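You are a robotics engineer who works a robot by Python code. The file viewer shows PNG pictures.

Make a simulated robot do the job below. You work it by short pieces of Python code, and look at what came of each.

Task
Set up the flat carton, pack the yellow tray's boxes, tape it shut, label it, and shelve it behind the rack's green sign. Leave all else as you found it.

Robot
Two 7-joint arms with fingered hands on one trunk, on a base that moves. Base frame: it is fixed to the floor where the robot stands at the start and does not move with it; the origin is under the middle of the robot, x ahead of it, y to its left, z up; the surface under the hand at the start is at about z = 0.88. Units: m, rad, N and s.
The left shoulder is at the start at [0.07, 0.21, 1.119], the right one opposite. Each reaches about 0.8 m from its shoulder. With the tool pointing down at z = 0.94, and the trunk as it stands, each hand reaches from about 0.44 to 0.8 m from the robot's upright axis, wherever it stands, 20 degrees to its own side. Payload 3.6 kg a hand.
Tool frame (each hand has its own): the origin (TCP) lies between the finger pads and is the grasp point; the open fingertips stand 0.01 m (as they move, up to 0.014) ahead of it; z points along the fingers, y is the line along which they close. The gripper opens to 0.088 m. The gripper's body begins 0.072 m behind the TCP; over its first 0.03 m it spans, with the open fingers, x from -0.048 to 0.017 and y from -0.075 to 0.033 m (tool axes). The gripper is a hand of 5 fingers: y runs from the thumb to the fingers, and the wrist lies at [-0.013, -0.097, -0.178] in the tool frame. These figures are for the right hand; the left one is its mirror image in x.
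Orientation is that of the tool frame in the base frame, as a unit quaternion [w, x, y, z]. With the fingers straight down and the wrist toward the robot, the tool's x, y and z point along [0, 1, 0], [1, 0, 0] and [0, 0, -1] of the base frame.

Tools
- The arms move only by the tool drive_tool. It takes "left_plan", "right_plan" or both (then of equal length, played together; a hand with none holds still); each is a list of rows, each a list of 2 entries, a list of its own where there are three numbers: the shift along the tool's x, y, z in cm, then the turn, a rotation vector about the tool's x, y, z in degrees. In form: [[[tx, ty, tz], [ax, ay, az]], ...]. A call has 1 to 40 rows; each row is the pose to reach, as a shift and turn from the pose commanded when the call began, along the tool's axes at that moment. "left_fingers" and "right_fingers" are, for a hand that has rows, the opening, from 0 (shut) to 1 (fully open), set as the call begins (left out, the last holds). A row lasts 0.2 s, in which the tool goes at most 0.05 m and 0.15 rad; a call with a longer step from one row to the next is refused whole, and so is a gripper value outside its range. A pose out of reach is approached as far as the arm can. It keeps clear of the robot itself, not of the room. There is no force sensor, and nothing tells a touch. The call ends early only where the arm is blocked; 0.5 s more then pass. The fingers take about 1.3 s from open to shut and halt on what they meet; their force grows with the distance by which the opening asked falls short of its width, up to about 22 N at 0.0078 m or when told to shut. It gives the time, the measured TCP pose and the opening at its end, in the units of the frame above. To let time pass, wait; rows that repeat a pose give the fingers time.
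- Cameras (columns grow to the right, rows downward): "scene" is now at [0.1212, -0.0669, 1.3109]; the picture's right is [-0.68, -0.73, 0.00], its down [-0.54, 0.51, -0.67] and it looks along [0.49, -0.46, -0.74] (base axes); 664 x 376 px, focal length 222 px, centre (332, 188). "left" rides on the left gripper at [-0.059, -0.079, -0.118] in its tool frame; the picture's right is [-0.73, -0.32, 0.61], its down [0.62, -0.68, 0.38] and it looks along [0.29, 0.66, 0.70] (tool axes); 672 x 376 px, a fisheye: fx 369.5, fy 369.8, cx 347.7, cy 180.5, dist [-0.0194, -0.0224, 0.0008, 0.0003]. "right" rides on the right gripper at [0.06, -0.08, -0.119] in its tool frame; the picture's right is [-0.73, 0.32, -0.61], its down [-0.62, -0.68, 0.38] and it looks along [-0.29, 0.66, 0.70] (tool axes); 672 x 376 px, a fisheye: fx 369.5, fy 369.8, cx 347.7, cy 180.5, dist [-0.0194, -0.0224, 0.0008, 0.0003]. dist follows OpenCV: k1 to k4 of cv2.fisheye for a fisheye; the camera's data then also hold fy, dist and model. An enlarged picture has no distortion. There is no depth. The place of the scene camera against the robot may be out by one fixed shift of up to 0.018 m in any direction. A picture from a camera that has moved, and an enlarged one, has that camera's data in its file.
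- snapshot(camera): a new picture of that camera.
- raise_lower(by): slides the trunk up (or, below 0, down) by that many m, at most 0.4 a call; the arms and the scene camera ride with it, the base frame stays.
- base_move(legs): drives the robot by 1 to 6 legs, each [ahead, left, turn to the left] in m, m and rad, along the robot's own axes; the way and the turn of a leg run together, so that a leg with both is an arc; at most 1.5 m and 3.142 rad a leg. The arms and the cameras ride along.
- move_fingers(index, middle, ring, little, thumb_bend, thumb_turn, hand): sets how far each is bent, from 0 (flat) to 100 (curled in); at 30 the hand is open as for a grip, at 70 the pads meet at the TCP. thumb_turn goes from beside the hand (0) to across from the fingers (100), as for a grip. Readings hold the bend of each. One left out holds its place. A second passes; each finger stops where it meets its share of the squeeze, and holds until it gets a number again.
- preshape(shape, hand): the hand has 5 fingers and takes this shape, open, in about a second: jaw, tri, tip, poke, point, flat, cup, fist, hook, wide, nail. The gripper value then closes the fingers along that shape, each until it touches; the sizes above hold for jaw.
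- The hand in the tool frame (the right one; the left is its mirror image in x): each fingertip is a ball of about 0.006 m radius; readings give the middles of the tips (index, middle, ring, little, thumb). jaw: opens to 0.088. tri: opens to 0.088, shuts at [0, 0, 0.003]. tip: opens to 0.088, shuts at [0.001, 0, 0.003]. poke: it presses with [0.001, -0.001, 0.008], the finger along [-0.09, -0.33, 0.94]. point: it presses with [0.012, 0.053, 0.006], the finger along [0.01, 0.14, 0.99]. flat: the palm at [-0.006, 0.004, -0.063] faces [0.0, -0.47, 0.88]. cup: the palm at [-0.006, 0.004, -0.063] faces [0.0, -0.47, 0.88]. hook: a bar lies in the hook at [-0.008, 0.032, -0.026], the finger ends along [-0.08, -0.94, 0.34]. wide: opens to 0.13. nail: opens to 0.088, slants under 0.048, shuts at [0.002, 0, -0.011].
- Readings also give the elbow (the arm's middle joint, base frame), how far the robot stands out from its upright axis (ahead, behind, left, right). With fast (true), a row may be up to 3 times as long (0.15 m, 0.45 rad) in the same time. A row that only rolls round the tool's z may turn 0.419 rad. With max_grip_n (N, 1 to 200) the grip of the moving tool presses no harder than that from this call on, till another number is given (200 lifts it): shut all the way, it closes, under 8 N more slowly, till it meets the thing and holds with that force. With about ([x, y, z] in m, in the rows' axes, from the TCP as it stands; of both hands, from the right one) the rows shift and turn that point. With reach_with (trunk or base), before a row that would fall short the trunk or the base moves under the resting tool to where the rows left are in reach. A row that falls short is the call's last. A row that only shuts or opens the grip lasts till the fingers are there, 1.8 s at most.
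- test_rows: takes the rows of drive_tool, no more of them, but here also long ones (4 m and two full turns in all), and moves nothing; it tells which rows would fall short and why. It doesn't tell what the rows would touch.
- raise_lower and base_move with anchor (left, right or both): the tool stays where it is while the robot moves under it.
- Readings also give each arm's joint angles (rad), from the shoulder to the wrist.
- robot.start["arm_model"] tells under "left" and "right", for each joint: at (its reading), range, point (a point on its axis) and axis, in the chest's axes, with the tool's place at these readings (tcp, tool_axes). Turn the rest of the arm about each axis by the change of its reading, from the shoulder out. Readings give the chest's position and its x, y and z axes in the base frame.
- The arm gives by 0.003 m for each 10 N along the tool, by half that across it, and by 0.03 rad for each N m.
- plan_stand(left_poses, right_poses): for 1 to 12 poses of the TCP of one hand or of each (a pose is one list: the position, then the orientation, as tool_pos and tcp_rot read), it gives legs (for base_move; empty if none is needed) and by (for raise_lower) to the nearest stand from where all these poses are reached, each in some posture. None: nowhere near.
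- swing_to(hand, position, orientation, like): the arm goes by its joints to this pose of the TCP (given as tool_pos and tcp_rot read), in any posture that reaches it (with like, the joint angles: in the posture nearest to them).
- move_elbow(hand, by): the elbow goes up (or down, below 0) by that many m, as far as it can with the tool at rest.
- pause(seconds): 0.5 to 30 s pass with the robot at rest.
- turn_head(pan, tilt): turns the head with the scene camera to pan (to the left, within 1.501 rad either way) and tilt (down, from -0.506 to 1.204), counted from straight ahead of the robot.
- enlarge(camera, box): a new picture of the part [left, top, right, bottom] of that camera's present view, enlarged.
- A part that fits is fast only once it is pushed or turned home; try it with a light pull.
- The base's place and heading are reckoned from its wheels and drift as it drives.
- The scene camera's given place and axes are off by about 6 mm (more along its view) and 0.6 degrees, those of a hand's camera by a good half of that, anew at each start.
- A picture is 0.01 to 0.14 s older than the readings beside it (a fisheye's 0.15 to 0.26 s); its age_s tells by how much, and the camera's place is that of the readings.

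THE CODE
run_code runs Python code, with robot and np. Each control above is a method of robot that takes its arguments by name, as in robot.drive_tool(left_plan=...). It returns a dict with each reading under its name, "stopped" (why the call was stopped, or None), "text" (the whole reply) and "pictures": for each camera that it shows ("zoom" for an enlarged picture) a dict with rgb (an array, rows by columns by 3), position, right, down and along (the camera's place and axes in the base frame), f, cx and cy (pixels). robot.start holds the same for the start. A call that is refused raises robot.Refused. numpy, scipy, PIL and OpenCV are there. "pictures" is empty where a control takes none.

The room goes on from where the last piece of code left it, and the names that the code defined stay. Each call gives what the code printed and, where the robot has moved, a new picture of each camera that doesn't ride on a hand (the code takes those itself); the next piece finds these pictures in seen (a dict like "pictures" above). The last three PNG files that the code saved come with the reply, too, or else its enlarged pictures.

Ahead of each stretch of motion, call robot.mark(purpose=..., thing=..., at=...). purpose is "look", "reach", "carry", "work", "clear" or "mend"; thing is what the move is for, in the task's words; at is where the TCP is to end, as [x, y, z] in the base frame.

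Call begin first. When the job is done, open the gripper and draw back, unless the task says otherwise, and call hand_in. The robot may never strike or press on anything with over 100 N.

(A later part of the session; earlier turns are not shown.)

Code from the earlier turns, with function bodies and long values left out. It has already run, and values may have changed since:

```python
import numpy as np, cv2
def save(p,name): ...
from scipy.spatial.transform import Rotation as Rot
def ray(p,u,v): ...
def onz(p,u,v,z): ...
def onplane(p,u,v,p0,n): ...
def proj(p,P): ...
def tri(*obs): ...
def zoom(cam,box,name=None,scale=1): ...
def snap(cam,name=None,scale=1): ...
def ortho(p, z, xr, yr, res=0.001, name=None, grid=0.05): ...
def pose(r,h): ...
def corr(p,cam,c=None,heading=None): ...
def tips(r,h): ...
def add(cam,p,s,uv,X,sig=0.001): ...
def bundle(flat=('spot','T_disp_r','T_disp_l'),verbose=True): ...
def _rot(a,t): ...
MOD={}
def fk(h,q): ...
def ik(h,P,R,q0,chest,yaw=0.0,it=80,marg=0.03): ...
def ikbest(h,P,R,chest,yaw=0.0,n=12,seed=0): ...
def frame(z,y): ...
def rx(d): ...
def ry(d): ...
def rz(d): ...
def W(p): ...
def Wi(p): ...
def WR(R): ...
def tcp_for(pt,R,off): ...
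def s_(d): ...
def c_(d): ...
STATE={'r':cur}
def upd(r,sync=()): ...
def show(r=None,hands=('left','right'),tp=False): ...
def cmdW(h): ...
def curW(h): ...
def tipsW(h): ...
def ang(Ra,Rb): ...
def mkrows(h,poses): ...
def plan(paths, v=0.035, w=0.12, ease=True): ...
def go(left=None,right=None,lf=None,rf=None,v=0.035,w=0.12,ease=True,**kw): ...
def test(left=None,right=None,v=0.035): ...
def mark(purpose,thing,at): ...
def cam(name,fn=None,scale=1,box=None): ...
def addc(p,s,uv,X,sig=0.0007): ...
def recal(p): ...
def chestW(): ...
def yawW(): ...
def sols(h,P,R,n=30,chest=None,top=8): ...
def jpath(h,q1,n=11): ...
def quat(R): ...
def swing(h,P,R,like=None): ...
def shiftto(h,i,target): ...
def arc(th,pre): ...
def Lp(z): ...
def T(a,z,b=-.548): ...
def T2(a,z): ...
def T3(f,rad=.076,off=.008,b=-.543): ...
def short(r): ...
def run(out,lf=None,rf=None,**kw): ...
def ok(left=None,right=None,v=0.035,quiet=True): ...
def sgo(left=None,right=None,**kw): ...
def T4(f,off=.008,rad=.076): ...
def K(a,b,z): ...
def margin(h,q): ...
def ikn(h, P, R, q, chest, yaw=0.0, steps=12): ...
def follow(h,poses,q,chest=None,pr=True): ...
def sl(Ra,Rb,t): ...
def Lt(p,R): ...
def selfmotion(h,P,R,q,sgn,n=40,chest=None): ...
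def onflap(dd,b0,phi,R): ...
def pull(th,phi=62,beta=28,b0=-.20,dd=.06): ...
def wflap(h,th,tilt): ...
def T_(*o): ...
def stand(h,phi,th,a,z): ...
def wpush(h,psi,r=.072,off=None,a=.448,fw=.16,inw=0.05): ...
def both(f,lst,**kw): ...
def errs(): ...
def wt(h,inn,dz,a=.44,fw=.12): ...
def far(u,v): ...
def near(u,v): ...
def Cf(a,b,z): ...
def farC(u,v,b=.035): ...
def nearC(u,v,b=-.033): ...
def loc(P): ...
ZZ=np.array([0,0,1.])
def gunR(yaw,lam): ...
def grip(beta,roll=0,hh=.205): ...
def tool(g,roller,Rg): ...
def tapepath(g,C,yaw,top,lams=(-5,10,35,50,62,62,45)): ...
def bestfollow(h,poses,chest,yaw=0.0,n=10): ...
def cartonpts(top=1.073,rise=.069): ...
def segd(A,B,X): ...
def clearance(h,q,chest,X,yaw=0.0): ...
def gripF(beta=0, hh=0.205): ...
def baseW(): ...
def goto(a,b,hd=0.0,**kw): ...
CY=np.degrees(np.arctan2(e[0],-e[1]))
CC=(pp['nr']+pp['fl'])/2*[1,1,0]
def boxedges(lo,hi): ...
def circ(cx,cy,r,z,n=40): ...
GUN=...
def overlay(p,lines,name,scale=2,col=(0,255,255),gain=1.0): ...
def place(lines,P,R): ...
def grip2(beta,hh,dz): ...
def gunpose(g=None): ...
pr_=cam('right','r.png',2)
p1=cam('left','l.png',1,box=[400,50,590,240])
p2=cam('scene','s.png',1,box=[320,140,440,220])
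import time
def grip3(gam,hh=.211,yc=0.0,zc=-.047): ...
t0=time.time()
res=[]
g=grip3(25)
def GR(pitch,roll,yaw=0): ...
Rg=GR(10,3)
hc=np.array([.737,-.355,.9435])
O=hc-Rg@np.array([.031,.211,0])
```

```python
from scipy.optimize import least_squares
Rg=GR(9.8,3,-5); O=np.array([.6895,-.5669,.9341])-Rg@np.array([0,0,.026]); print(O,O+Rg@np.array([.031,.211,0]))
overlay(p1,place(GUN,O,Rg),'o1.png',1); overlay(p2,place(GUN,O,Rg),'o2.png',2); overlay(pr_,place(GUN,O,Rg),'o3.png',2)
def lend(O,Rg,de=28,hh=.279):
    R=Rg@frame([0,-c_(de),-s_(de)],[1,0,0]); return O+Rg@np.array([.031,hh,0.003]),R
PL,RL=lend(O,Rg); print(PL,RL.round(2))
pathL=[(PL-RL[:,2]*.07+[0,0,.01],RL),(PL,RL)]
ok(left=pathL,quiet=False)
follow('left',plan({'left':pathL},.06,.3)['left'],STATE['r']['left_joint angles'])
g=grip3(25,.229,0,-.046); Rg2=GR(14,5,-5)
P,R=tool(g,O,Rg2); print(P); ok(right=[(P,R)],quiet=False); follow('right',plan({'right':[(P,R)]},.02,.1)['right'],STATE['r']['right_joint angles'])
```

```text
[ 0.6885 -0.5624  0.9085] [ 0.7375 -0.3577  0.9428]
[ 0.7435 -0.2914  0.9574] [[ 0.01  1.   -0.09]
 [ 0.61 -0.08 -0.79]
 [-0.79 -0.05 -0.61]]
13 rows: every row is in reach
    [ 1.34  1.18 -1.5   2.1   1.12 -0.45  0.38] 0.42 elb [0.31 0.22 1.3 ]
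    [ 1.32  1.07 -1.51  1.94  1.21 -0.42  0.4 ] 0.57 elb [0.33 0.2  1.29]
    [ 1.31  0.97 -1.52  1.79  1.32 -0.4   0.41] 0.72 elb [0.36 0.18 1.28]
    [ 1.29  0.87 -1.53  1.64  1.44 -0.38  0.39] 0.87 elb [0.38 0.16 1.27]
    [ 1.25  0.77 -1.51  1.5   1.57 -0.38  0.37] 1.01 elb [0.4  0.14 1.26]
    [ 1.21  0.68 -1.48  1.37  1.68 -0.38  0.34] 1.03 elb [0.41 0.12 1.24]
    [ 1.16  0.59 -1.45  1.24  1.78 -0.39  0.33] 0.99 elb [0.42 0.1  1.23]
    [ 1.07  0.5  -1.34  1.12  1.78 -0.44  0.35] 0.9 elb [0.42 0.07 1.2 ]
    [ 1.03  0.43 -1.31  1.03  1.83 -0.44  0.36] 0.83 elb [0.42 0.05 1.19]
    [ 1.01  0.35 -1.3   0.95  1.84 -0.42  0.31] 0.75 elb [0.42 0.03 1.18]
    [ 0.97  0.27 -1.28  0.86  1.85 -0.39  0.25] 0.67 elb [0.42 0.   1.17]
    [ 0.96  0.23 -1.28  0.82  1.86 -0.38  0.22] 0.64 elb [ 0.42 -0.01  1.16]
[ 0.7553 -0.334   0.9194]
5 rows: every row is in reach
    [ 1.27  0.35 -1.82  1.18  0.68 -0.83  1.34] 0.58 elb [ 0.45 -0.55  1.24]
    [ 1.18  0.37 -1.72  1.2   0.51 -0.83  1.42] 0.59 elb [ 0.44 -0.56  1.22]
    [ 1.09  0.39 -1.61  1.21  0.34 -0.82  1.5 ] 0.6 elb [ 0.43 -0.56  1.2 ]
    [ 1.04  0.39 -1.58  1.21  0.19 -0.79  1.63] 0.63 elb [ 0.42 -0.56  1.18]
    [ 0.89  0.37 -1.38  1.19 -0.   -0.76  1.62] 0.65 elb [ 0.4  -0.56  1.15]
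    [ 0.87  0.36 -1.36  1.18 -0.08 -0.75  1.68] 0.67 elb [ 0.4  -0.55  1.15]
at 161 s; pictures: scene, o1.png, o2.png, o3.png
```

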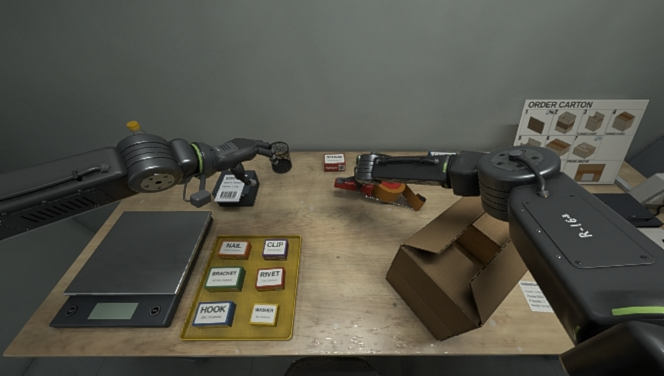

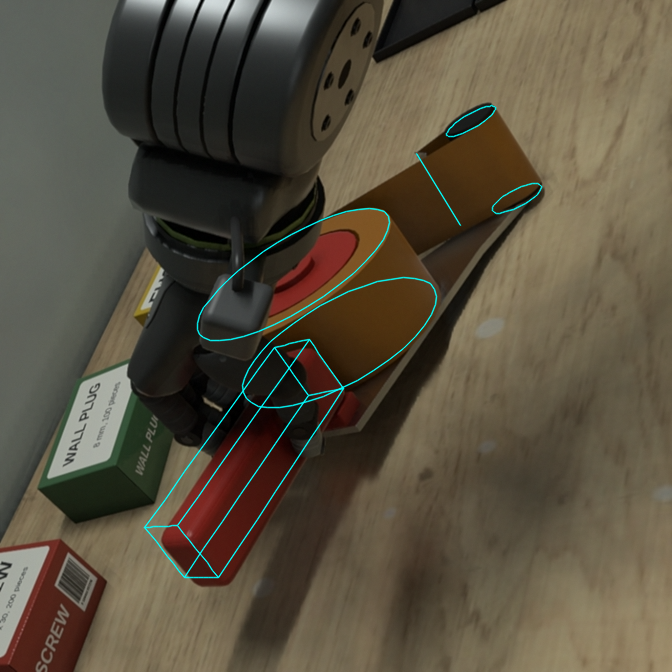

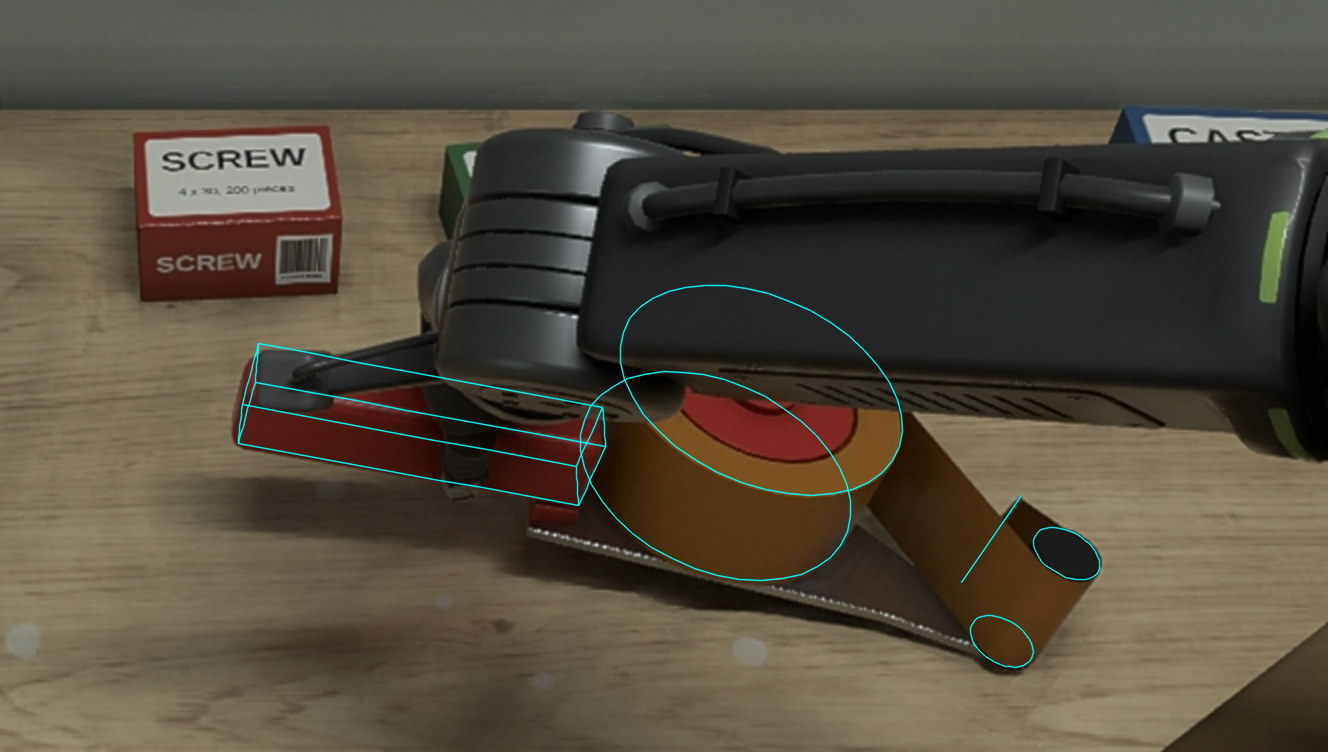

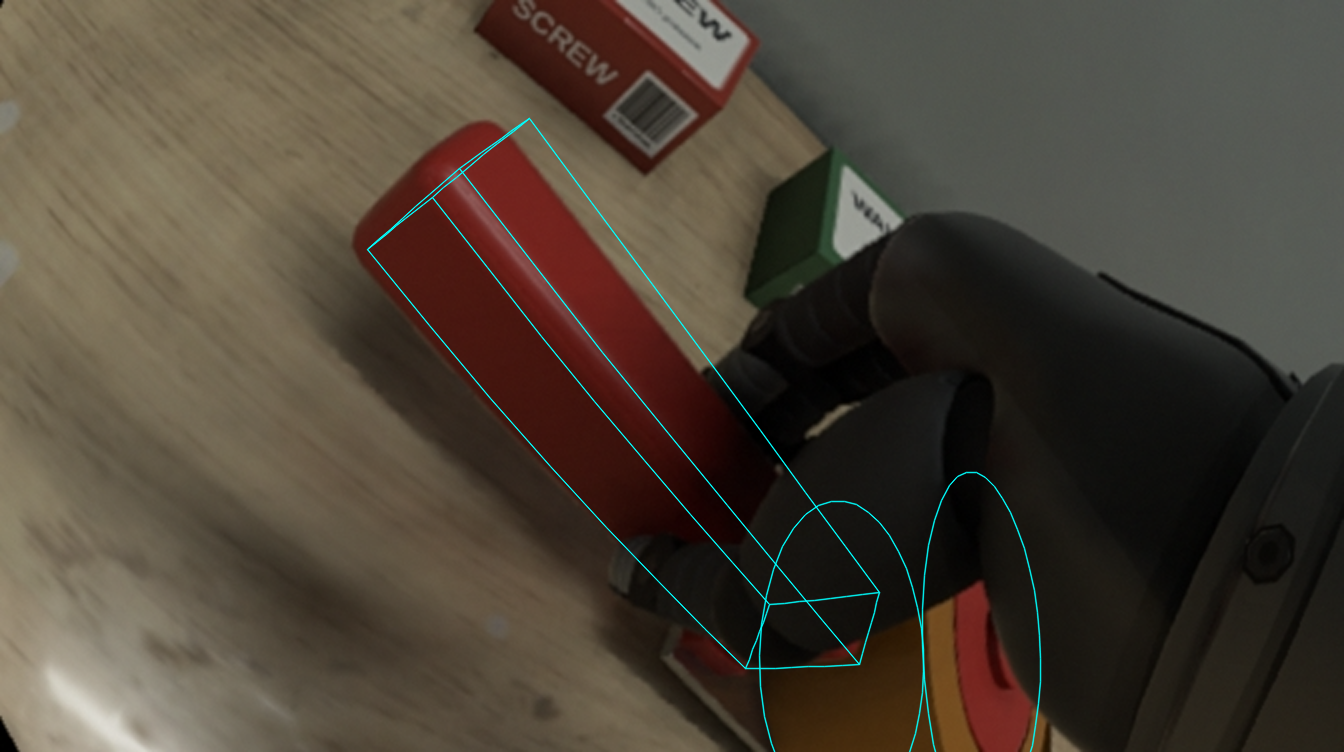

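```python
print(CC,CY)
HU=.0455
def mkgun(HU=HU):
    L=boxedges([HU-.010,.164,-.016],[HU+.010,.294,.016]); n=len(L)
    L+= [X@rz(-4.5).T for X in GUN[12:]]
    return L
GUN0=GUN; GUN2=mkgun()
Rg=GR(9.8,2,-.5); O=np.array([.6895,-.5669,.9341])-Rg@np.array([0,0,.026]); print(O,O+Rg@np.array([HU,.211,0]))
overlay(p1,place(GUN2,O,Rg),'o1.png',1); overlay(pr_,place(GUN2,O,Rg),'o3.png',2)
def grip3(gam,hh=.229,yc=0.0,zc=-.046):
    R=frame([s_(gam),0,-c_(gam)],[c_(gam),0,s_(gam)])
    return np.array([HU,hh,0])-R@np.array([0,yc,zc]),R
X=cartonpts(1.075,50) if False else None
```

```text
[ 0.4519 -0.574   0.    ] 35.364377375778204
[ 0.6886 -0.5625  0.9085] [ 0.7359 -0.3547  0.9428]
at 161 s; pictures: o1.png, o3.png
```

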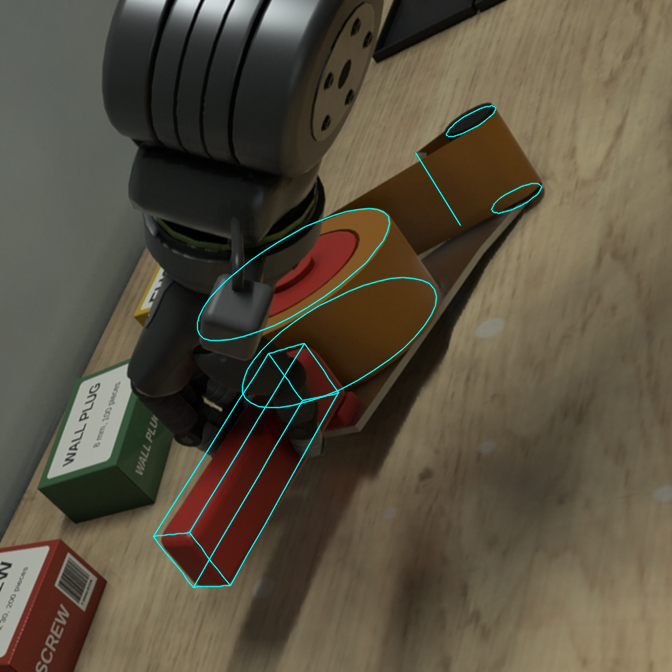

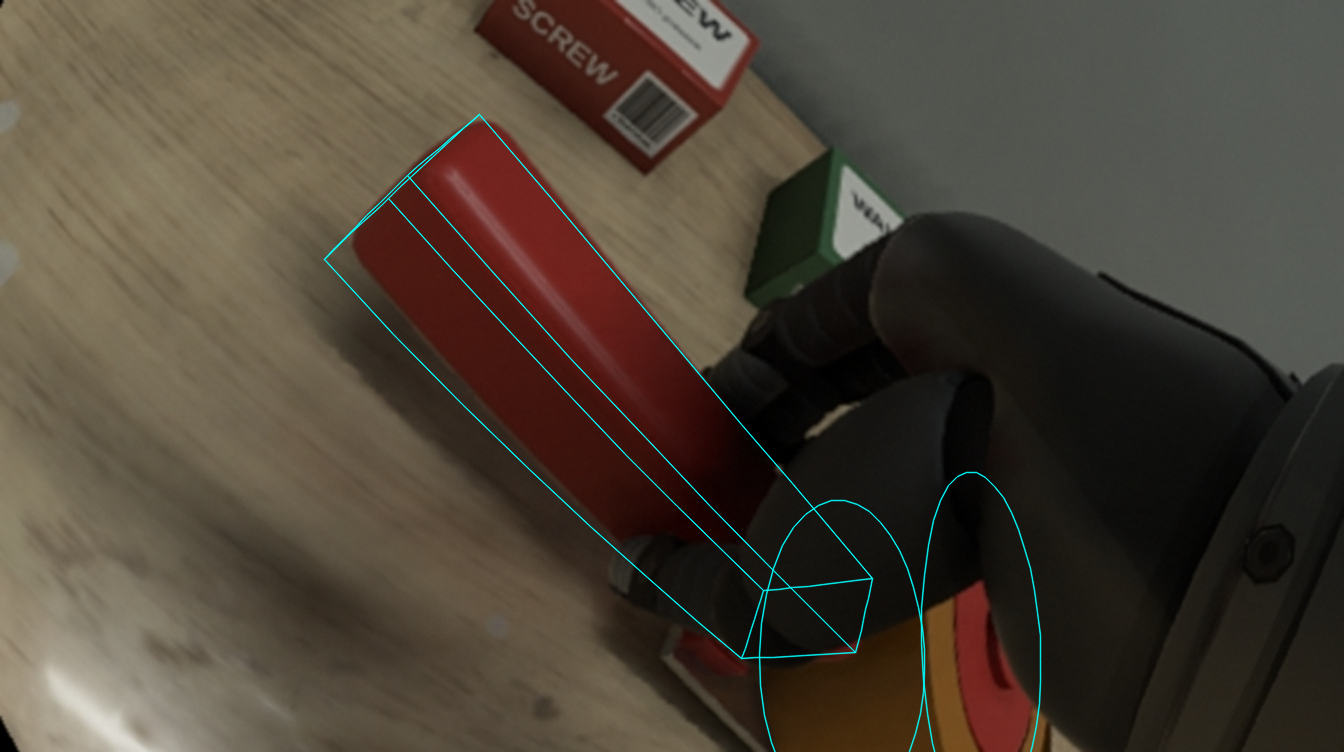

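```python
HU=.0465; GUN2=mkgun(HU)
O=O-np.array([0,0,0]); X=cartonpts(1.075,.069)
piv=O+Rg@np.array([0,-.01,-.028]); print('pivot',piv)
def gunat(pitch,roll=2,yaw=-.5):
    R=GR(pitch,roll,yaw); return piv-R@np.array([0,-.01,-.028]),R
q0=np.array(STATE['r']['right_joint angles'])
for pitch in (15,30,45):
  for gam in (15,25):
    P,R=tool(grip3(gam),*gunat(pitch)); q,e,pts=ik('right',P,R,q0,chestW(),yawW())
    print(pitch,gam,'minimal',q.round(2),round(e,4),'elb',pts[3].round(2),'wr',pts[5].round(2),clearance('right',q,chestW(),X,yawW()))
    sm=selfmotion('right',P,R,q,1,n=6)
    for qq,el in (sm[3],sm[6]): print('      ',qq.round(2),el.round(2),round(margin('right',qq).min(),2),clearance('right',qq,chestW(),X,yawW()))
```

```text
pivot [ 0.6876 -0.5676  0.8792]
15 15 minimal [ 1.19  0.39 -1.86  1.21  0.24 -0.6   1.87] 0.0 elb [ 0.44 -0.56  1.22] wr [ 0.61 -0.38  1.07] [0.012, -0.013, 0.105, 0.195]
       [ 1.02  0.42 -1.55  1.21  0.24 -0.64  1.6 ] [ 0.42 -0.57  1.18] 0.77 [-0.026, -0.045, 0.105, 0.195]
       [ 0.85  0.39 -1.24  1.21  0.21 -0.68  1.33] [ 0.4  -0.56  1.14] 0.73 [-0.057, -0.048, 0.105, 0.195]
15 25 minimal [ 1.11  0.39 -1.81  1.21 -0.1  -0.7   2.1 ] 0.0002 elb [ 0.43 -0.56  1.2 ] wr [ 0.6  -0.38  1.04] [-0.008, -0.036, 0.095, 0.192]
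       [ 0.94  0.41 -1.5   1.21 -0.14 -0.68  1.83] [ 0.41 -0.57  1.16] 0.73 [-0.049, -0.043, 0.095, 0.192]
       [ 0.76  0.37 -1.19  1.21 -0.16 -0.66  1.56] [ 0.38 -0.56  1.13] 0.76 [-0.056, -0.047, 0.095, 0.192]
30 15 minimal [ 1.19  0.59 -1.72  1.38  0.28 -0.45  1.91] 0.0 elb [ 0.42 -0.62  1.23] wr [ 0.61 -0.44  1.11] [0.022, -0.014, 0.077, 0.168]
       [ 1.03  0.6  -1.45  1.38  0.38 -0.5   1.61] [ 0.4  -0.62  1.2 ] 0.91 [-0.003, -0.035, 0.077, 0.168]
       [ 0.85  0.56 -1.16  1.38  0.44 -0.56  1.32] [ 0.38 -0.61  1.16] 0.85 [-0.018, -0.051, 0.077, 0.168]
30 25 minimal [ 1.09  0.59 -1.63  1.4  -0.11 -0.57  2.17] 0.0 elb [ 0.41 -0.62  1.2 ] wr [ 0.6  -0.43  1.09] [0.001, -0.038, 0.067, 0.165]
       [ 0.91  0.57 -1.34  1.4  -0.05 -0.56  1.88] [ 0.39 -0.61  1.17] 0.85 [-0.015, -0.047, 0.067, 0.165]
       [ 0.74  0.52 -1.07  1.4   0.03 -0.56  1.58] [ 0.37 -0.6   1.14] 0.85 [-0.028, -0.046, 0.067, 0.165]
45 15 minimal [ 1.16  0.76 -1.59  1.45  0.42 -0.24  1.88] 0.0 elb [ 0.39 -0.66  1.23] wr [ 0.61 -0.5   1.13] [0.049, -0.017, 0.055, 0.145]
       [ 1.03  0.75 -1.39  1.45  0.63 -0.28  1.56] [ 0.38 -0.66  1.21] 1.07 [0.037, -0.027, 0.055, 0.145]
       [ 0.88  0.72 -1.15  1.45  0.77 -0.36  1.26] [ 0.37 -0.65  1.18] 1.05 [0.023, -0.038, 0.055, 0.145]
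45 25 minimal [ 1.    0.75 -1.41  1.49 -0.08 -0.38  2.23] 0.0 elb [ 0.38 -0.66  1.2 ] wr [ 0.6  -0.48  1.12] [0.033, -0.04, 0.042, 0.141]
       [ 0.85  0.72 -1.19  1.49  0.09 -0.38  1.91] [ 0.36 -0.65  1.18] 1.02 [0.02, -0.054, 0.042, 0.141]
       [ 0.72  0.66 -0.97  1.49  0.26 -0.41  1.59] [ 0.35 -0.64  1.15] 1.01 [0.006, -0.043, 0.042, 0.141]
at 161 s; pictures: none, as the robot has not moved
```

```python
def lend(O,Rg,de=25,hh=.279,ro=0):
    R=Rg@frame([0,-c_(de),-s_(de)],[1,0,0]); return O+Rg@np.array([HU,hh,0.003]),R
ql0=np.array(STATE['r']['left_joint angles'])
Pc,Rc=cmdW('right')
for b in (-.17,-.12,-.08):
  for cz in (1.33,1.27):
    ch=np.array([.099,b,cz])
    qa,e,pts=ik('right',Pc,Rc,q0,ch,0); 
    P,R=tool(grip3(25),*gunat(16)); q,e,pts=ik('right',P,R,qa,ch,0); qn,en,_=ikn('right',P,R,q,ch,0)
    ql,el,pl=ikn('left',*lend(*gunat(9.8)),ql0,ch,0)
    print(b,cz,'R',q.round(2),round(e,4),pts[3].round(2),clearance('right',q,ch,X,0)[:2],'dflt',clearance('right',qn,ch,X,0)[:2],'L',ql.round(2),round(el,4))
```

```text
-0.17 1.33 R [ 1.03  0.62 -1.65  1.28 -0.17 -0.54  2.01] 0.0 [ 0.39 -0.53  1.19] [-0.015, -0.039] dflt [-0.053, -0.051] L [ 1.01  0.04 -1.48  0.73  1.74 -0.16  0.55] 0.0002
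-0.17 1.27 R [ 1.2   0.71 -1.74  1.47  0.02 -0.62  1.93] 0.0001 [ 0.4  -0.56  1.17] [-0.033, -0.047] dflt [-0.049, -0.051] L [ 1.07  0.15 -1.44  0.99  1.09 -0.28  1.24] 0.0
-0.12 1.33 R [ 0.96  0.71 -1.53  1.27 -0.17 -0.43  1.94] 0.0 [ 0.37 -0.51  1.19] [-0.018, -0.041] dflt [-0.041, -0.045] L [ 0.98 -0.19 -1.27  0.43  1.85 -0.22  0.22] 0.0002
-0.12 1.27 R [ 1.15  0.81 -1.67  1.45  0.02 -0.51  1.87] 0.0 [ 0.38 -0.53  1.17] [-0.035, -0.048] dflt [-0.05, -0.053] L [ 1.11 -0.01 -1.51  0.82  1.1  -0.24  1.3 ] 0.0
-0.08 1.33 R [ 0.9   0.77 -1.42  1.23 -0.14 -0.32  1.84] 0.0001 [ 0.36 -0.48  1.19] [-0.022, -0.043] dflt [-0.034, -0.044] L [ 0.94 -0.35 -0.96  0.28  1.6  -0.24  0.14] 0.0159
-0.08 1.27 R [ 1.11  0.87 -1.6   1.42  0.05 -0.41  1.79] 0.0 [ 0.36 -0.51  1.17] [-0.037, -0.046] dflt [-0.053, -0.048] L [ 1.13 -0.18 -1.53  0.6   1.31 -0.21  1.1 ] 0.0
at 161 s; pictures: none, as the robot has not moved
```

```python
def rel(PR,O,Rg): return Rg.T@(PR[0]-O),Rg.T@PR[1]
gR=rel(cmdW('right'),O,Rg); gL=rel(lend(O,Rg,18,.271),O,Rg)
HC=np.array([HU,.229,0])
def gk(c,pitch,yaw=0,roll=0): R=GR(pitch,roll,yaw); return np.array(c)-R@HC,R
def chk(h,poses,q,ch=None,X_=None,pr=True,every=1):
    ch=chestW() if ch is None else ch; X_=X if X_ is None else X_; w=9; c=9
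    for i,(P,R) in enumerate(poses):
        q,e,pts=ikn(h,P,R,np.array(q),ch,0,steps=1); mg=margin(h,q).min() if e<1.5e-3 else -10*e; cl=clearance(h,q,ch,X_,0); w=min(w,mg); c=min(c,min(cl))
        if pr and (i%every==0 or i==len(poses)-1): print('  ',h[0],q.round(2),round(mg,2),'elb',pts[3].round(2),cl)
    return round(w,2),round(c,3),q
for end,yw in (((.64,-.2,1.26),0),((.62,-.2,1.26),-20)):
  keys=[gk((.73,-.32,1.03),22,0),gk((.68,-.25,1.16),50,yw/2),gk(end,82,yw)]
  print([k[0].round(3) for k in keys])
  pr2=[tool(gR,*k) for k in keys]; pl2=[tool(gL,*k) for k in keys]
  pp=plan({'right':pr2+[tool(grip3(25),*keys[-1])]},.04,.14)['right']
  print(chk('right',pp,q0,every=2)[:2])
  pp=plan({'left':[tool(gL,O,Rg)]+pl2},.05,.14)['left']
  print(chk('left',pp,ql0,every=3)[:2])
```

```text
[array([ 0.684, -0.532,  0.944]), array([ 0.634, -0.397,  0.985]), array([ 0.594, -0.232,  1.033])]
   r [ 1.36  0.37 -1.89  1.24  0.8  -0.82  1.33] 0.6 elb [ 0.45 -0.56  1.26] [0.055, 0.042, 0.145, 0.209]
   r [ 1.44  0.5  -1.8   1.45  0.85 -0.8   1.4 ] 0.62 elb [ 0.45 -0.59  1.29] [0.081, 0.066, 0.158, 0.211]
   r [ 1.47  0.59 -1.7   1.63  0.89 -0.76  1.52] 0.65 elb [ 0.44 -0.62  1.3 ] [0.092, 0.084, 0.173, 0.229]
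   r [ 1.45  0.63 -1.59  1.78  0.86 -0.71  1.7 ] 0.7 elb [ 0.43 -0.63  1.3 ] [0.091, 0.092, 0.178, 0.25]
   r [ 1.38  0.67 -1.46  1.89  0.78 -0.64  1.9 ] 0.62 elb [ 0.42 -0.64  1.29] [0.081, 0.089, 0.176, 0.263]
   r [ 1.18  0.63 -1.24  1.93  0.62 -0.59  2.04] 0.58 elb [ 0.42 -0.63  1.24] [0.036, 0.045, 0.168, 0.265]
   r [ 0.87  0.39 -0.97  1.99  0.18 -0.86  2.15] 0.53 elb [ 0.4  -0.57  1.15] [-0.054, -0.044, 0.163, 0.274]
   r [ 0.72  0.19 -0.87  1.93 -0.14 -0.93  2.18] 0.48 elb [ 0.38 -0.51  1.11] [-0.058, -0.045, 0.177, 0.288]
(np.float64(0.48), -0.058)
   l [ 1.29  1.17 -1.5   2.13  0.98 -0.43  0.47] 0.38 elb [0.31 0.22 1.29] [0.432, 0.399, 0.327, 0.333]
   l [ 1.07  0.84 -1.46  1.77  0.79 -0.33  0.73] 0.74 elb [0.37 0.16 1.23] [0.432, 0.326, 0.286, 0.258]
   l [ 1.04  0.6  -1.52  1.42  0.96 -0.18  0.77] 1.0 elb [0.4 0.1 1.2] [0.427, 0.295, 0.284, 0.232]
   l [ 1.24  0.38 -1.96  1.12  1.31  0.13  0.99] 0.6 elb [0.44 0.04 1.23] [0.404, 0.286, 0.286, 0.234]
   l [ 1.22  0.26 -2.04  0.92  1.06  0.25  1.58] 0.53 elb [0.45 0.   1.21] [0.373, 0.285, 0.289, 0.247]
   l [ 1.18  0.28 -1.92  0.93  0.84  0.18  1.87] 0.65 elb [0.44 0.01 1.21] [0.375, 0.283, 0.288, 0.255]
   l [ 1.36  0.49 -1.74  1.4   0.95 -0.33  1.61] 0.83 elb [0.44 0.07 1.27] [0.423, 0.289, 0.289, 0.264]
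   l [ 1.57  0.6  -1.7   1.67  1.06 -0.74  1.5 ] 0.68 elb [0.44 0.1  1.33] [0.432, 0.326, 0.308, 0.294]
   l [ 1.98  0.56 -1.95  1.77  1.3  -0.9   1.47] 0.52 elb [0.42 0.09 1.43] [0.432, 0.358, 0.331, 0.316]
   l [ 2.26  0.43 -2.1   1.76  1.53 -1.04  1.34] 0.38 elb [0.4  0.05 1.5 ] [0.432, 0.372, 0.355, 0.324]
   l [ 2.4   0.31 -2.16  1.71  1.65 -1.16  1.23] 0.26 elb [0.38 0.02 1.54] [0.432, 0.376, 0.367, 0.323]
(np.float64(0.26), 0.231)
[array([ 0.684, -0.532,  0.944]), array([ 0.609, -0.387,  0.985]), array([ 0.565, -0.214,  1.033])]
   r [ 1.36  0.37 -1.89  1.24  0.8  -0.82  1.33] 0.6 elb [ 0.45 -0.56  1.26] [0.055, 0.042, 0.145, 0.209]
   r [ 1.44  0.5  -1.8   1.46  0.84 -0.81  1.42] 0.61 elb [ 0.45 -0.59  1.29] [0.08, 0.066, 0.158, 0.212]
   r [ 1.51  0.57 -1.76  1.67  0.79 -0.82  1.74] 0.6 elb [ 0.44 -0.61  1.31] [0.102, 0.091, 0.171, 0.233]
   r [ 1.54  0.6  -1.71  1.86  0.65 -0.85  2.1 ] 0.56 elb [ 0.44 -0.62  1.32] [0.111, 0.105, 0.172, 0.255]
   r [ 1.4   0.62 -1.5   2.05  0.43 -1.    2.35] 0.42 elb [ 0.43 -0.63  1.29] [0.08, 0.09, 0.162, 0.263]
   r [ 1.15  0.54 -1.28  2.14  0.17 -1.12  2.48] 0.3 elb [ 0.42 -0.61  1.23] [0.017, 0.027, 0.156, 0.265]
   r [ 0.95  0.31 -1.17  2.08 -0.19 -1.35  2.49] 0.07 elb [ 0.42 -0.54  1.17] [-0.03, -0.018, 0.18, 0.286]
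   r [ 0.74  0.08 -1.02  1.93 -0.52 -1.33  2.4 ] 0.08 elb [ 0.39 -0.47  1.12] [-0.048, -0.041, 0.209, 0.307]
(np.float64(0.06), -0.048)
   l [ 1.29  1.17 -1.5   2.13  0.98 -0.43  0.47] 0.39 elb [0.31 0.22 1.29] [0.432, 0.398, 0.327, 0.332]
   l [ 1.07  0.83 -1.46  1.76  0.79 -0.33  0.73] 0.75 elb [0.37 0.16 1.22] [0.432, 0.324, 0.286, 0.257]
   l [ 1.04  0.59 -1.53  1.4   0.97 -0.17  0.78] 0.99 elb [0.4  0.09 1.2 ] [0.426, 0.294, 0.284, 0.232]
   l [ 1.23  0.37 -1.95  1.11  1.24  0.14  1.07] 0.61 elb [0.44 0.03 1.22] [0.402, 0.286, 0.287, 0.235]
   l [ 1.21  0.26 -2.02  0.91  1.02  0.25  1.63] 0.54 elb [0.45 0.   1.21] [0.371, 0.285, 0.289, 0.248]
   l [ 1.19  0.31 -1.88  1.    0.79  0.12  1.87] 0.68 elb [0.44 0.02 1.21] [0.384, 0.282, 0.287, 0.254]
   l [ 1.41  0.5  -1.78  1.42  1.04 -0.33  1.52] 0.79 elb [0.45 0.07 1.28] [0.425, 0.296, 0.293, 0.269]
   l [ 1.58  0.61 -1.69  1.61  1.24 -0.69  1.24] 0.73 elb [0.44 0.1  1.33] [0.432, 0.343, 0.316, 0.304]
   l [ 1.91  0.6  -1.86  1.72  1.41 -0.85  1.13] 0.57 elb [0.42 0.1  1.41] [0.432, 0.377, 0.337, 0.325]
   l [ 2.2   0.54 -2.02  1.79  1.54 -0.95  1.03] 0.46 elb [0.4  0.08 1.48] [0.432, 0.388, 0.354, 0.328]
   l [ 2.38  0.47 -2.08  1.85  1.6  -1.04  0.95] 0.38 elb [0.37 0.07 1.53] [0.432, 0.389, 0.357, 0.324]
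(np.float64(0.38), 0.231)
at 161 s; pictures: none, as the robot has not moved
```

```python
def tn(yaw): return np.array([-s_(yaw),c_(yaw),0]),np.array([c_(yaw),s_(yaw),0])
def gunkeys(C,yaw,top,spec):
    t,n=tn(yaw); C=np.array([C[0],C[1],top]); return [(C+a*t+z*ZZ,gunR(yaw,l)) for a,z,l in spec]
SPEC=[(-.143,-.05,2),(-.135,.011,5),(-.05,.012,15),(.04,.012,32),(.12,.012,48),(.143,0,58),(.143,-.05,60),(.146,-.05,38)]
def holdR(yaw,de,lean=0):
    t,n=tn(yaw); z=-ZZ*c_(de)-t*s_(de); R=frame(z,-n); return Rot.from_rotvec(t*np.radians(lean)).as_matrix()@R
def holdposes(C,yaw,top,de=35):
    t,n=tn(yaw); C=np.array([C[0],C[1],top])
    return [(C+.04*t+.075*ZZ,holdR(yaw,de)),(C+.04*t+.008*ZZ,holdR(yaw,de)),(C+.04*t+.07*n+.008*ZZ,holdR(yaw,de,10))]
print(holdR(35,35,10).round(2))
def segs(h,q,ch):
    p,R,pts,_=fk(h,q); pts=pts+ch; p=p+ch; sx=1 if h=='right' else -1
    return [(pts[3],pts[5],.055),(pts[5],p+R@np.array([-sx*.013,0,-.06]),.045),(p+R@np.array([sx*.06,-.08,-.119]),)*2+(.028,)]
def armgap(ql,qr,ch):
    m=9
    for a,b,r in segs('left',ql,ch):
        A=np.linspace(a,b,10)
        for c,d,r2 in segs('right',qr,ch):
            B=np.linspace(c,d,10); m=min(m,np.linalg.norm(A[:,None]-B[None],axis=2).min()-r-r2)
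    return m
t0=time.time(); res=[]; g=grip3(25)
for yaw in (35,45,55):
  for da in (.54,.60,.66):
    for db in (-.28,-.2,-.12):
      for cz in (1.26,1.33):
        ch=np.array([0,0,cz]); poses=[tool(g,*k) for k in gunkeys((da,db),yaw,1.075,SPEC)]
        b,qs=bestfollow('right',poses,ch,0.0,n=4)
        if b<0: continue
        bl,qsl=bestfollow('left',holdposes((da,db),yaw,1.075),ch,0.0,n=3)
        gap=(min(armgap(qsl[1],q,ch) for q in qs[:3]),min(armgap(qsl[2],q,ch) for q in qs[2:])) if qsl else (0,0)
        res.append((round(float(min(b,bl)),2),round(float(b),2),round(float(bl),2),yaw,da,db,cz,np.round(gap,3).tolist()))
for r in sorted(res,reverse=True)[:16]: print(r)
print(time.time()-t0)
```

```text
[[ 0.55 -0.81  0.21]
 [-0.61 -0.56 -0.55]
 [ 0.56  0.17 -0.81]]
(0.2, 0.2, 0.4, 45, 0.54, -0.12, 1.33, [0.049, 0.092])
(0.15, 0.26, 0.15, 45, 0.6, -0.12, 1.33, [0.049, 0.018])
(0.15, 0.15, 0.18, 45, 0.6, -0.12, 1.26, [0.049, 0.029])
(0.14, 0.14, 0.18, 35, 0.54, -0.12, 1.33, [0.049, 0.022])
(0.11, 0.11, 0.45, 45, 0.54, -0.12, 1.26, [0.045, 0.093])
(0.11, 0.11, 0.14, 35, 0.54, -0.2, 1.26, [0.043, 0.02])
(0.1, 0.17, 0.1, 35, 0.54, -0.2, 1.33, [0.049, 0.006])
(0.1, 0.1, 0.16, 35, 0.54, -0.12, 1.26, [0.046, 0.022])
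(0.06, 0.06, 0.43, 55, 0.6, -0.12, 1.33, [0.049, 0.094])
(-0.02, 0.04, -0.02, 55, 0.66, -0.12, 1.26, [0.049, 0.011])
(-0.03, 0.1, -0.03, 55, 0.6, -0.28, 1.33, [0.049, 0.079])
(-0.12, 0.19, -0.12, 55, 0.66, -0.12, 1.33, [0.049, 0.002])
(-0.12, 0.07, -0.12, 45, 0.6, -0.2, 1.33, [0.049, 0.002])
(-0.24, 0.11, -0.24, 35, 0.6, -0.12, 1.26, [0.049, -0.047])
(-0.27, 0.13, -0.27, 35, 0.6, -0.12, 1.33, [0.049, -0.037])
(-0.29, 0.06, -0.29, 55, 0.66, -0.2, 1.33, [0.048, 0.06])
46.59989809989929
at 161 s; pictures: none, as the robot has not moved
```

```python
t0=time.time(); res=[]
for yaw in (41,46,51):
  for da in (.54,.57):
    for db in (-.17,-.12,-.07):
      for cz in (1.33,1.38):
        ch=np.array([0,0,cz]); poses=[tool(g,*k) for k in gunkeys((da,db),yaw,1.075,SPEC)]
        b,qs=bestfollow('right',poses,ch,0.0,n=4)
        if b<0: continue
        bl,qsl=bestfollow('left',holdposes((da,db),yaw,1.075),ch,0.0,n=3)
        gap=(min(armgap(qsl[1],q,ch) for q in qs[:3]),min(armgap(qsl[2],q,ch) for q in qs[2:])) if qsl else (0,0)
        res.append((round(float(min(b,bl)),2),round(float(b),2),round(float(bl),2),yaw,da,db,cz,np.round(gap,3).tolist(),np.array(qs),np.array(qsl)))
res.sort(key=lambda r:-r[0])
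for r in res[:10]: print(r[:8])
print(res[0][8].round(2)); print(res[0][9].round(2))
```

```text
(0.26, 0.26, 0.38, 51, 0.57, -0.07, 1.38, [0.049, 0.08])
(0.25, 0.25, 0.35, 41, 0.54, -0.17, 1.38, [0.049, 0.065])
(0.25, 0.25, 0.32, 51, 0.54, -0.07, 1.38, [0.049, 0.094])
(0.24, 0.24, 0.37, 46, 0.57, -0.12, 1.38, [0.049, 0.067])
(0.23, 0.23, 0.37, 41, 0.54, -0.12, 1.33, [0.049, 0.068])
(0.23, 0.23, 0.39, 46, 0.54, -0.12, 1.38, [0.049, 0.084])
(0.23, 0.23, 0.38, 51, 0.57, -0.07, 1.33, [0.049, 0.088])
(0.22, 0.22, 0.42, 51, 0.57, -0.12, 1.38, [0.049, 0.091])
(0.21, 0.21, 0.22, 41, 0.57, -0.12, 1.33, [0.049, 0.032])
(0.21, 0.21, 0.41, 46, 0.54, -0.07, 1.33, [0.049, 0.086])
[[ 0.77  0.3  -0.63  1.34  2.47  0.74 -0.38]
 [ 0.73  0.17 -0.42  1.49  2.53  0.76 -0.73]
 [ 0.52  0.1  -0.55  1.81  2.21  0.88 -0.73]
 [ 0.31  0.03 -0.84  1.94  1.62  0.94 -0.62]
 [ 0.12 -0.07 -1.06  1.83  1.02  0.98 -0.48]
 [ 0.04 -0.1  -1.09  1.66  0.69  1.04 -0.32]
 [-0.03 -0.14 -1.02  1.46  0.48  1.16 -0.12]
 [ 0.04 -0.1  -1.03  1.76  1.05  1.03 -0.37]]
[[ 1.41  0.45 -1.58  1.47  2.04 -0.81 -1.71]
 [ 1.28  0.42 -1.59  1.38  2.02 -0.76 -1.83]
 [ 1.19  0.41 -1.42  1.04  2.28 -1.04 -2.16]]
at 161 s; pictures: none, as the robot has not moved
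```

```python
def fol(h,poses,q,ch,steps=5):
    qs=[];w=9
    for P,R in poses:
        q,e,pts=ikn(h,P,R,np.array(q),ch,0,steps=steps); w=min(w,margin(h,q).min() if e<1.5e-3 else -10*e); qs.append(q)
    return round(float(w),2),np.array(qs)
res2=[]
for yaw in (36,41,46,51,56):
  for da in (.54,.58):
    for db in (-.22,-.17,-.12,-.07):
      for cz in (1.33,1.38):
        ch=np.array([0,0,cz]); poses=[tool(g,*k) for k in gunkeys((da,db),yaw,1.075,SPEC)]
        b,qs=fol('right',poses,[.77,.3,-.63,1.34,-.67,-.74,2.76],ch)
        res2.append((b,yaw,da,db,cz,qs))
res2.sort(key=lambda r:-r[0])
for r in res2[:14]: print(r[:5])
print(res2[0][5].round(2))
```

```text
(0.26, 46, 0.58, -0.22, 1.33)
(0.26, 56, 0.58, -0.12, 1.33)
(0.26, 56, 0.58, -0.07, 1.33)
(0.25, 36, 0.58, -0.22, 1.33)
(0.25, 41, 0.58, -0.22, 1.33)
(0.25, 46, 0.54, -0.17, 1.33)
(0.25, 46, 0.58, -0.12, 1.33)
(0.25, 51, 0.54, -0.12, 1.33)
(0.25, 51, 0.58, -0.17, 1.33)
(0.25, 51, 0.58, -0.12, 1.33)
(0.25, 56, 0.54, -0.07, 1.33)
(0.24, 41, 0.58, -0.17, 1.33)
(0.24, 46, 0.54, -0.12, 1.33)
(0.24, 46, 0.58, -0.17, 1.33)
[[ 0.72  0.37 -0.17  1.35 -0.32 -0.55  2.22]
 [ 0.76  0.35 -0.14  1.49 -0.25 -0.67  2.07]
 [ 0.51  0.24 -0.19  1.92 -0.54 -0.77  2.09]
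 [ 0.24  0.18 -0.47  2.2  -1.16 -0.76  2.27]
 [ 0.1   0.19 -0.83  2.21 -1.82 -0.85  2.49]
 [ 0.15  0.27 -1.04  2.1  -2.08 -1.02  2.59]
 [ 0.14  0.3  -1.1   1.93 -2.2  -1.16  2.74]
 [ 0.03  0.17 -0.83  2.16 -1.79 -0.92  2.58]]
at 161 s; pictures: none, as the robot has not moved
```

```python
HD=np.radians(-11.6); CH2=np.array([-.066,-.335,1.33]); Z2=rz(-11.6)
def toB(PR,ch=CH2,Zr=Z2): return Zr.T@(PR[0]-[ch[0],ch[1],0]),Zr.T@PR[1]
def ride(PR): c=chestW(); return Z2@(PR[0]-[c[0],c[1],0])+[CH2[0],CH2[1],0],Z2@PR[1]
X2=(X-[CH2[0],CH2[1],0])@Z2
for end,pt in (((.63,-.07,1.21),58),((.66,-.07,1.2),55)):
  keys=[gk((.73,-.31,1.03),22,0),gk((.69,-.2,1.13),40,0),gk(end,pt,5)]
  print([k[0].round(3) for k in keys],'after ride',ride(keys[-1])[0].round(3),loc(ride(keys[-1])[0]).round(3))
  pp=plan({'right':[tool(gR,*k) for k in keys]},.04,.14)['right']
  w,c,qr=chk('right',pp,q0,every=2); print(w,c)
  pp=plan({'left':[tool(gL,O,Rg)]+[tool(gL,*k) for k in keys]},.05,.14)['left']
  w,c,ql=chk('left',pp,ql0,pr=False); print(w,c,ql.round(2))
  k0=ride(keys[-1]); hc=k0[0]+k0[1]@HC; k1=gk(hc+[0,-.02,0],80,5); print(hc,k1[0])
  w,c,qr=chk('right',[toB(tool(gR,*k0)),toB(tool(gR,*k1)),toB(tool(grip3(12),*k1)),toB(tool(grip3(25),*k1))],qr,np.array([0,0,1.33]),X2)
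  w,c,ql=chk('left',[toB(tool(gL,*k0)),toB(tool(gL,*k1))],ql,np.array([0,0,1.33]),X2); print('gap',armgap(ql,qr,np.zeros(3)))
```

```text
[array([ 0.684, -0.522,  0.944]), array([ 0.644, -0.375,  0.983]), array([ 0.594, -0.195,  1.016])] after ride [ 0.433 -0.368  1.016] [0.104 0.179 1.016]
   r [ 1.36  0.37 -1.89  1.24  0.8  -0.82  1.33] 0.59 elb [ 0.46 -0.56  1.26] [0.054, 0.043, 0.146, 0.21]
   r [ 1.43  0.46 -1.81  1.42  0.84 -0.82  1.4 ] 0.6 elb [ 0.45 -0.58  1.29] [0.08, 0.067, 0.163, 0.217]
   r [ 1.52  0.45 -1.81  1.53  0.88 -0.8   1.56] 0.61 elb [ 0.46 -0.58  1.31] [0.105, 0.097, 0.189, 0.244]
   r [ 1.59  0.39 -1.81  1.61  0.87 -0.78  1.77] 0.63 elb [ 0.46 -0.56  1.33] [0.122, 0.12, 0.21, 0.278]
   r [ 1.58  0.32 -1.73  1.64  0.85 -0.78  1.87] 0.64 elb [ 0.47 -0.54  1.33] [0.122, 0.129, 0.233, 0.314]
   r [ 1.56  0.23 -1.65  1.64  0.78 -0.77  1.99] 0.63 elb [ 0.47 -0.51  1.33] [0.117, 0.128, 0.257, 0.351]
   r [ 1.55  0.2  -1.63  1.64  0.76 -0.77  2.02] 0.6 elb [ 0.47 -0.5   1.32] [0.115, 0.126, 0.263, 0.359]
0.59 0.043
0.37 0.227 [ 2.11  1.06 -1.94  2.    1.38 -1.04  1.18]
[ 0.4928 -0.2526  1.21  ] [ 0.4499 -0.3163  0.9845]
   r [ 1.55  0.2  -1.63  1.64  0.76 -0.77  2.02] 0.6 elb [ 0.37 -0.24  1.32] [0.182, 0.112, 0.114, 0.203]
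   r [ 1.41  0.32 -1.63  1.55  0.94 -0.2   1.82] 0.73 elb [ 0.36 -0.28  1.28] [0.181, 0.045, 0.051, 0.14]
   r [ 0.96  0.15 -1.17  1.56  0.39 -0.41  1.98] 0.55 elb [ 0.33 -0.23  1.16] [0.097, 0.007, 0.048, 0.154]
   r [ 0.79  0.04 -1.04  1.61 -0.04 -0.61  2.13] 0.44 elb [ 0.3  -0.2   1.12] [0.076, 0.02, 0.071, 0.167]
   l [ 2.11  1.06 -1.94  2.    1.38 -1.05  1.18] 0.37 elb [0.22 0.47 1.41] [0.431, 0.336, 0.265, 0.275]
   l [ 2.29  0.62 -2.15  1.9   1.41 -1.33  1.46] 0.09 elb [0.28 0.37 1.49] [0.431, 0.271, 0.225, 0.21]
gap 0.026284255762089023
[array([ 0.684, -0.522,  0.944]), array([ 0.644, -0.375,  0.983]), array([ 0.625, -0.205,  1.012])] after ride [ 0.461 -0.384  1.012] [0.117 0.15  1.012]
   r [ 1.36  0.37 -1.89  1.24  0.8  -0.82  1.33] 0.59 elb [ 0.46 -0.56  1.26] [0.055, 0.043, 0.147, 0.21]
   r [ 1.44  0.47 -1.8   1.44  0.84 -0.82  1.41] 0.6 elb [ 0.45 -0.58  1.29] [0.081, 0.069, 0.165, 0.219]
   r [ 1.53  0.45 -1.8   1.56  0.88 -0.81  1.59] 0.6 elb [ 0.46 -0.58  1.31] [0.107, 0.099, 0.192, 0.247]
   r [ 1.59  0.37 -1.79  1.61  0.87 -0.78  1.78] 0.63 elb [ 0.46 -0.56  1.33] [0.122, 0.123, 0.216, 0.287]
   r [ 1.58  0.26 -1.72  1.57  0.88 -0.75  1.85] 0.66 elb [ 0.47 -0.52  1.33] [0.123, 0.132, 0.249, 0.333]
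   r [ 1.57  0.15 -1.67  1.49  0.86 -0.71  1.89] 0.56 elb [ 0.47 -0.49  1.33] [0.12, 0.133, 0.277, 0.368]
0.56 0.043
0.38 0.227 [ 1.99  1.04 -1.87  1.88  1.39 -0.98  1.13]
[ 0.5222 -0.2587  1.2   ] [ 0.4793 -0.3223  0.9745]
   r [ 1.57  0.15 -1.66  1.49  0.87 -0.72  1.89] 0.56 elb [ 0.38 -0.23  1.33] [0.179, 0.109, 0.115, 0.199]
   r [ 1.55  0.25 -1.86  1.39  1.19  0.    1.74] 0.65 elb [ 0.37 -0.26  1.32] [0.188, 0.037, 0.047, 0.133]
   r [ 1.    0.12 -1.19  1.41  0.52 -0.31  1.88] 0.52 elb [ 0.33 -0.22  1.17] [0.094, -0.003, 0.034, 0.145]
   r [ 0.79 -0.01 -0.98  1.47  0.04 -0.51  2.01] 0.39 elb [ 0.3  -0.18  1.13] [0.069, 0.005, 0.052, 0.156]
   l [ 1.99  1.04 -1.87  1.88  1.39 -0.98  1.12] 0.43 elb [0.24 0.46 1.4 ] [0.431, 0.331, 0.267, 0.272]
   l [ 2.13  0.62 -2.02  1.78  1.32 -1.38  1.38] 0.03 elb [0.3  0.37 1.46] [0.428, 0.261, 0.226, 0.202]
gap 0.026284116632827176
at 161 s; pictures: none, as the robot has not moved
```

```python
gL=rel(lend(O,Rg,13,.271),O,Rg)
keys=[gk((.73,-.30,1.03),22,0),gk((.69,-.18,1.13),41,0),gk((.64,-.03,1.2),60,5)]
print([k[0].round(3) for k in keys],'after ride',ride(keys[-1])[0].round(3),loc(ride(keys[-1])[0]).round(3))
pp=plan({'right':[tool(gR,*k) for k in keys]},.04,.14)['right']
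w,c,qr=chk('right',pp,q0,pr=False); print(w,c,qr.round(2))
PL,RL=tool(gL,O,Rg); pathL=[(PL-RL[:,2]*.06+[0,0,.012],RL),(PL,RL)]
pp=plan({'left':pathL+[tool(gL,*k) for k in keys]},.05,.14)['left']
w,c,ql=chk('left',pp,ql0,every=3); print(w,c,ql.round(2))
k0=ride(keys[-1]); hc=k0[0]+k0[1]@HC
for yw in (-7,5,15):
  k1=gk((.52,-.2,1.19),80,yw); print(yw,hc,k1[0])
  w,c,qr2=chk('right',[toB(tool(gR,*k1)),toB(tool(grip3(12),*k1)),toB(tool(grip3(25),*k1))],qr,np.array([0,0,1.33]),X2)
  w,c,ql2=chk('left',[toB(tool(gL,*k1))],ql,np.array([0,0,1.33]),X2); print('gap',armgap(ql2,qr2,np.zeros(3)))
ok(left=pathL,quiet=False)
```

```text
[array([ 0.684, -0.512,  0.944]), array([ 0.644, -0.353,  0.98 ]), array([ 0.604, -0.148,  1.002])] after ride [ 0.451 -0.324  1.002] [0.144 0.204 1.002]
0.47 0.043 [ 1.5   0.07 -1.63  1.47  0.73 -0.72  2.02]
   l [ 1.35  1.22 -1.51  2.13  1.14 -0.43  0.35] 0.39 elb [0.3  0.23 1.3 ] [0.432, 0.42, 0.346, 0.353]
   l [ 1.24  1.05 -1.45  1.82  1.5  -0.36  0.21] 0.69 elb [0.34 0.2  1.28] [0.432, 0.42, 0.364, 0.353]
   l [ 1.07  0.85 -1.3   1.54  1.78 -0.37  0.11] 0.97 elb [0.37 0.16 1.23] [0.432, 0.406, 0.368, 0.346]
   l [ 0.87  0.62 -1.07  1.28  1.84 -0.44  0.1 ] 0.98 elb [0.38 0.11 1.17] [0.429, 0.38, 0.359, 0.331]
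   l [ 0.75  0.37 -0.9   1.03  1.93 -0.46  0.07] 0.78 elb [0.38 0.04 1.13] [0.393, 0.339, 0.335, 0.31]
   l [ 0.8   0.28 -1.06  0.98  1.82 -0.33  0.22] 0.69 elb [0.39 0.01 1.13] [0.366, 0.289, 0.293, 0.262]
   l [ 1.17  0.63 -1.41  1.49  1.14 -0.45  1.23] 0.96 elb [0.41 0.11 1.23] [0.43, 0.329, 0.319, 0.3]
   l [ 1.5   0.89 -1.59  1.75  1.26 -0.67  1.22] 0.74 elb [0.38 0.17 1.32] [0.432, 0.405, 0.372, 0.363]
   l [ 1.84  1.08 -1.76  1.9   1.37 -0.89  1.12] 0.52 elb [0.33 0.21 1.37] [0.432, 0.479, 0.441, 0.427]
   l [ 2.    1.17 -1.85  1.93  1.41 -1.    1.03] 0.41 elb [0.3  0.22 1.38] [0.432, 0.513, 0.478, 0.458]
0.39 0.262 [ 2.    1.17 -1.85  1.93  1.41 -1.    1.03]
-7 [ 0.5106 -0.2155  1.2   ] [ 0.469  -0.2338  0.9645]
   r [ 1.19  0.06 -1.42  1.4   0.37 -0.5   2.18] 0.46 elb [ 0.36 -0.2   1.22] [0.101, 0.028, 0.078, 0.186]
   r [ 0.92 -0.16 -1.17  1.26 -0.16 -0.52  2.37] 0.24 elb [ 0.31 -0.13  1.16] [0.056, 0.034, 0.118, 0.216]
   r [ 0.84 -0.26 -1.13  1.24 -0.49 -0.72  2.53] 0.14 elb [ 0.29 -0.1   1.15] [0.061, 0.059, 0.149, 0.235]
   l [ 2.11  0.98 -1.99  1.92  1.28 -1.2   1.05] 0.22 elb [0.24 0.45 1.42] [0.431, 0.322, 0.28, 0.256]
gap 0.026873676533791732
5 [ 0.5106 -0.2155  1.2   ] [ 0.4771 -0.2437  0.9645]
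   r [ 1.39  0.06 -1.67  1.26  0.95 -0.15  1.82] 0.46 elb [ 0.37 -0.2   1.27] [0.127, 0.038, 0.067, 0.175]
   r [ 0.98 -0.11 -1.2   1.22  0.3  -0.31  2.  ] 0.29 elb [ 0.33 -0.15  1.17] [0.06, 0.015, 0.093, 0.2]
   r [ 0.78 -0.23 -1.    1.26 -0.18 -0.48  2.12] 0.17 elb [ 0.29 -0.11  1.13] [0.06, 0.05, 0.118, 0.215]
   l [ 2.12  0.92 -2.01  1.91  1.24 -1.31  1.29] 0.1 elb [0.25 0.44 1.43] [0.431, 0.308, 0.279, 0.246]
gap 0.026873426978284792
15 [ 0.5106 -0.2155  1.2   ] [ 0.4854 -0.2504  0.9645]
   r [ 1.73 -0.13 -2.28  1.08  1.16  0.38  2.15] 0.27 elb [ 0.37 -0.15  1.36] [0.175, 0.055, 0.072, 0.171]
   r [ 1.15 -0.07 -1.4   1.14  1.17 -0.11  1.37] 0.33 elb [ 0.35 -0.16  1.21] [0.077, 0.014, 0.079, 0.189]
   r [ 0.79 -0.21 -0.94  1.23  0.35 -0.37  1.59] 0.19 elb [ 0.29 -0.12  1.13] [0.058, 0.034, 0.096, 0.201]
   l [ 2.23  0.83 -2.16  1.89  1.3  -1.33  1.49] 0.08 elb [0.26 0.42 1.46] [0.431, 0.297, 0.278, 0.241]
gap 0.026872975957381112
15 rows: every row is in reach
at 161 s; pictures: scene
```

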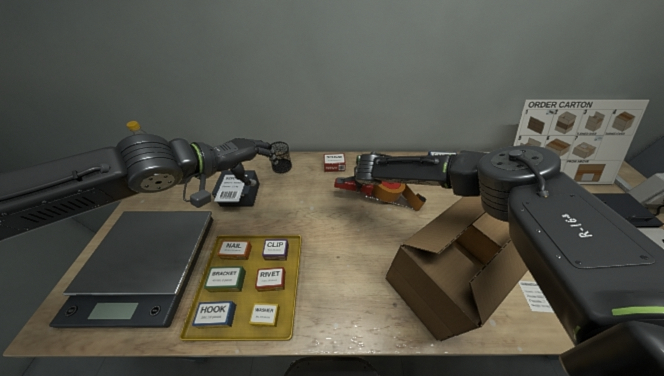

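```python
mark('mend','tape gun',PL)
sgo(left=pathL,v=[.04,.02])
show(tp=True)
pl_=cam('left','l.png',2); pr_=cam('right','r.png',2)
overlay(pl_,place(GUN2,O,Rg),'l.png',2); overlay(pr_,place(GUN2,O,Rg),'r.png',2)
print([ (Rg.T@(t-O)).round(3) for t in tipsW('left')])
```

```text
t 165.8 stopped None base [0.0776, -0.2643, -0.057] chest [ 0.1008 -0.2643  1.3282]
left W [ 0.7368 -0.2962  0.9574] err mm [-0.8 -0.1  1.4] deg [ 0.4 -0.4 -0.1] w 0.0542 bend [45.0, 45.0, 45.0, 45.0, 46.0, 99.0] q [0.787, 0.23, -1.035, 0.843, 2.218, -0.36, -0.188] elb [ 0.39 -0.01  1.13]
  tips [[0.7696, -0.3022, 0.96], [0.7693, -0.2954, 0.947], [0.7701, -0.2883, 0.9342], [0.7716, -0.2733, 0.9277], [0.7027, -0.2974, 0.9575]]
right W [ 0.7364 -0.3569  0.9392] err mm [-1.6 -1.9  0.2] deg [-0.   0.2  0.1] w 0.0145 bend [63.0, 63.0, 64.0, 65.0, 61.0, 100.0] q [1.388, 0.319, -1.997, 1.199, 0.82, -0.803, 1.37] elb [ 0.46 -0.54  1.26]
  tips [[0.7499, -0.3514, 0.9354], [0.7499, -0.3653, 0.9366], [0.7498, -0.3808, 0.9402], [0.7501, -0.3911, 0.9504], [0.7212, -0.3563, 0.937]]
[array([0.078, 0.266, 0.009]), array([ 0.079,  0.27 , -0.005]), array([ 0.08 ,  0.275, -0.019]), array([ 0.081,  0.289, -0.028]), array([0.012, 0.27 , 0.004])]
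at 166 s; pictures: scene, l.png, r.png
```

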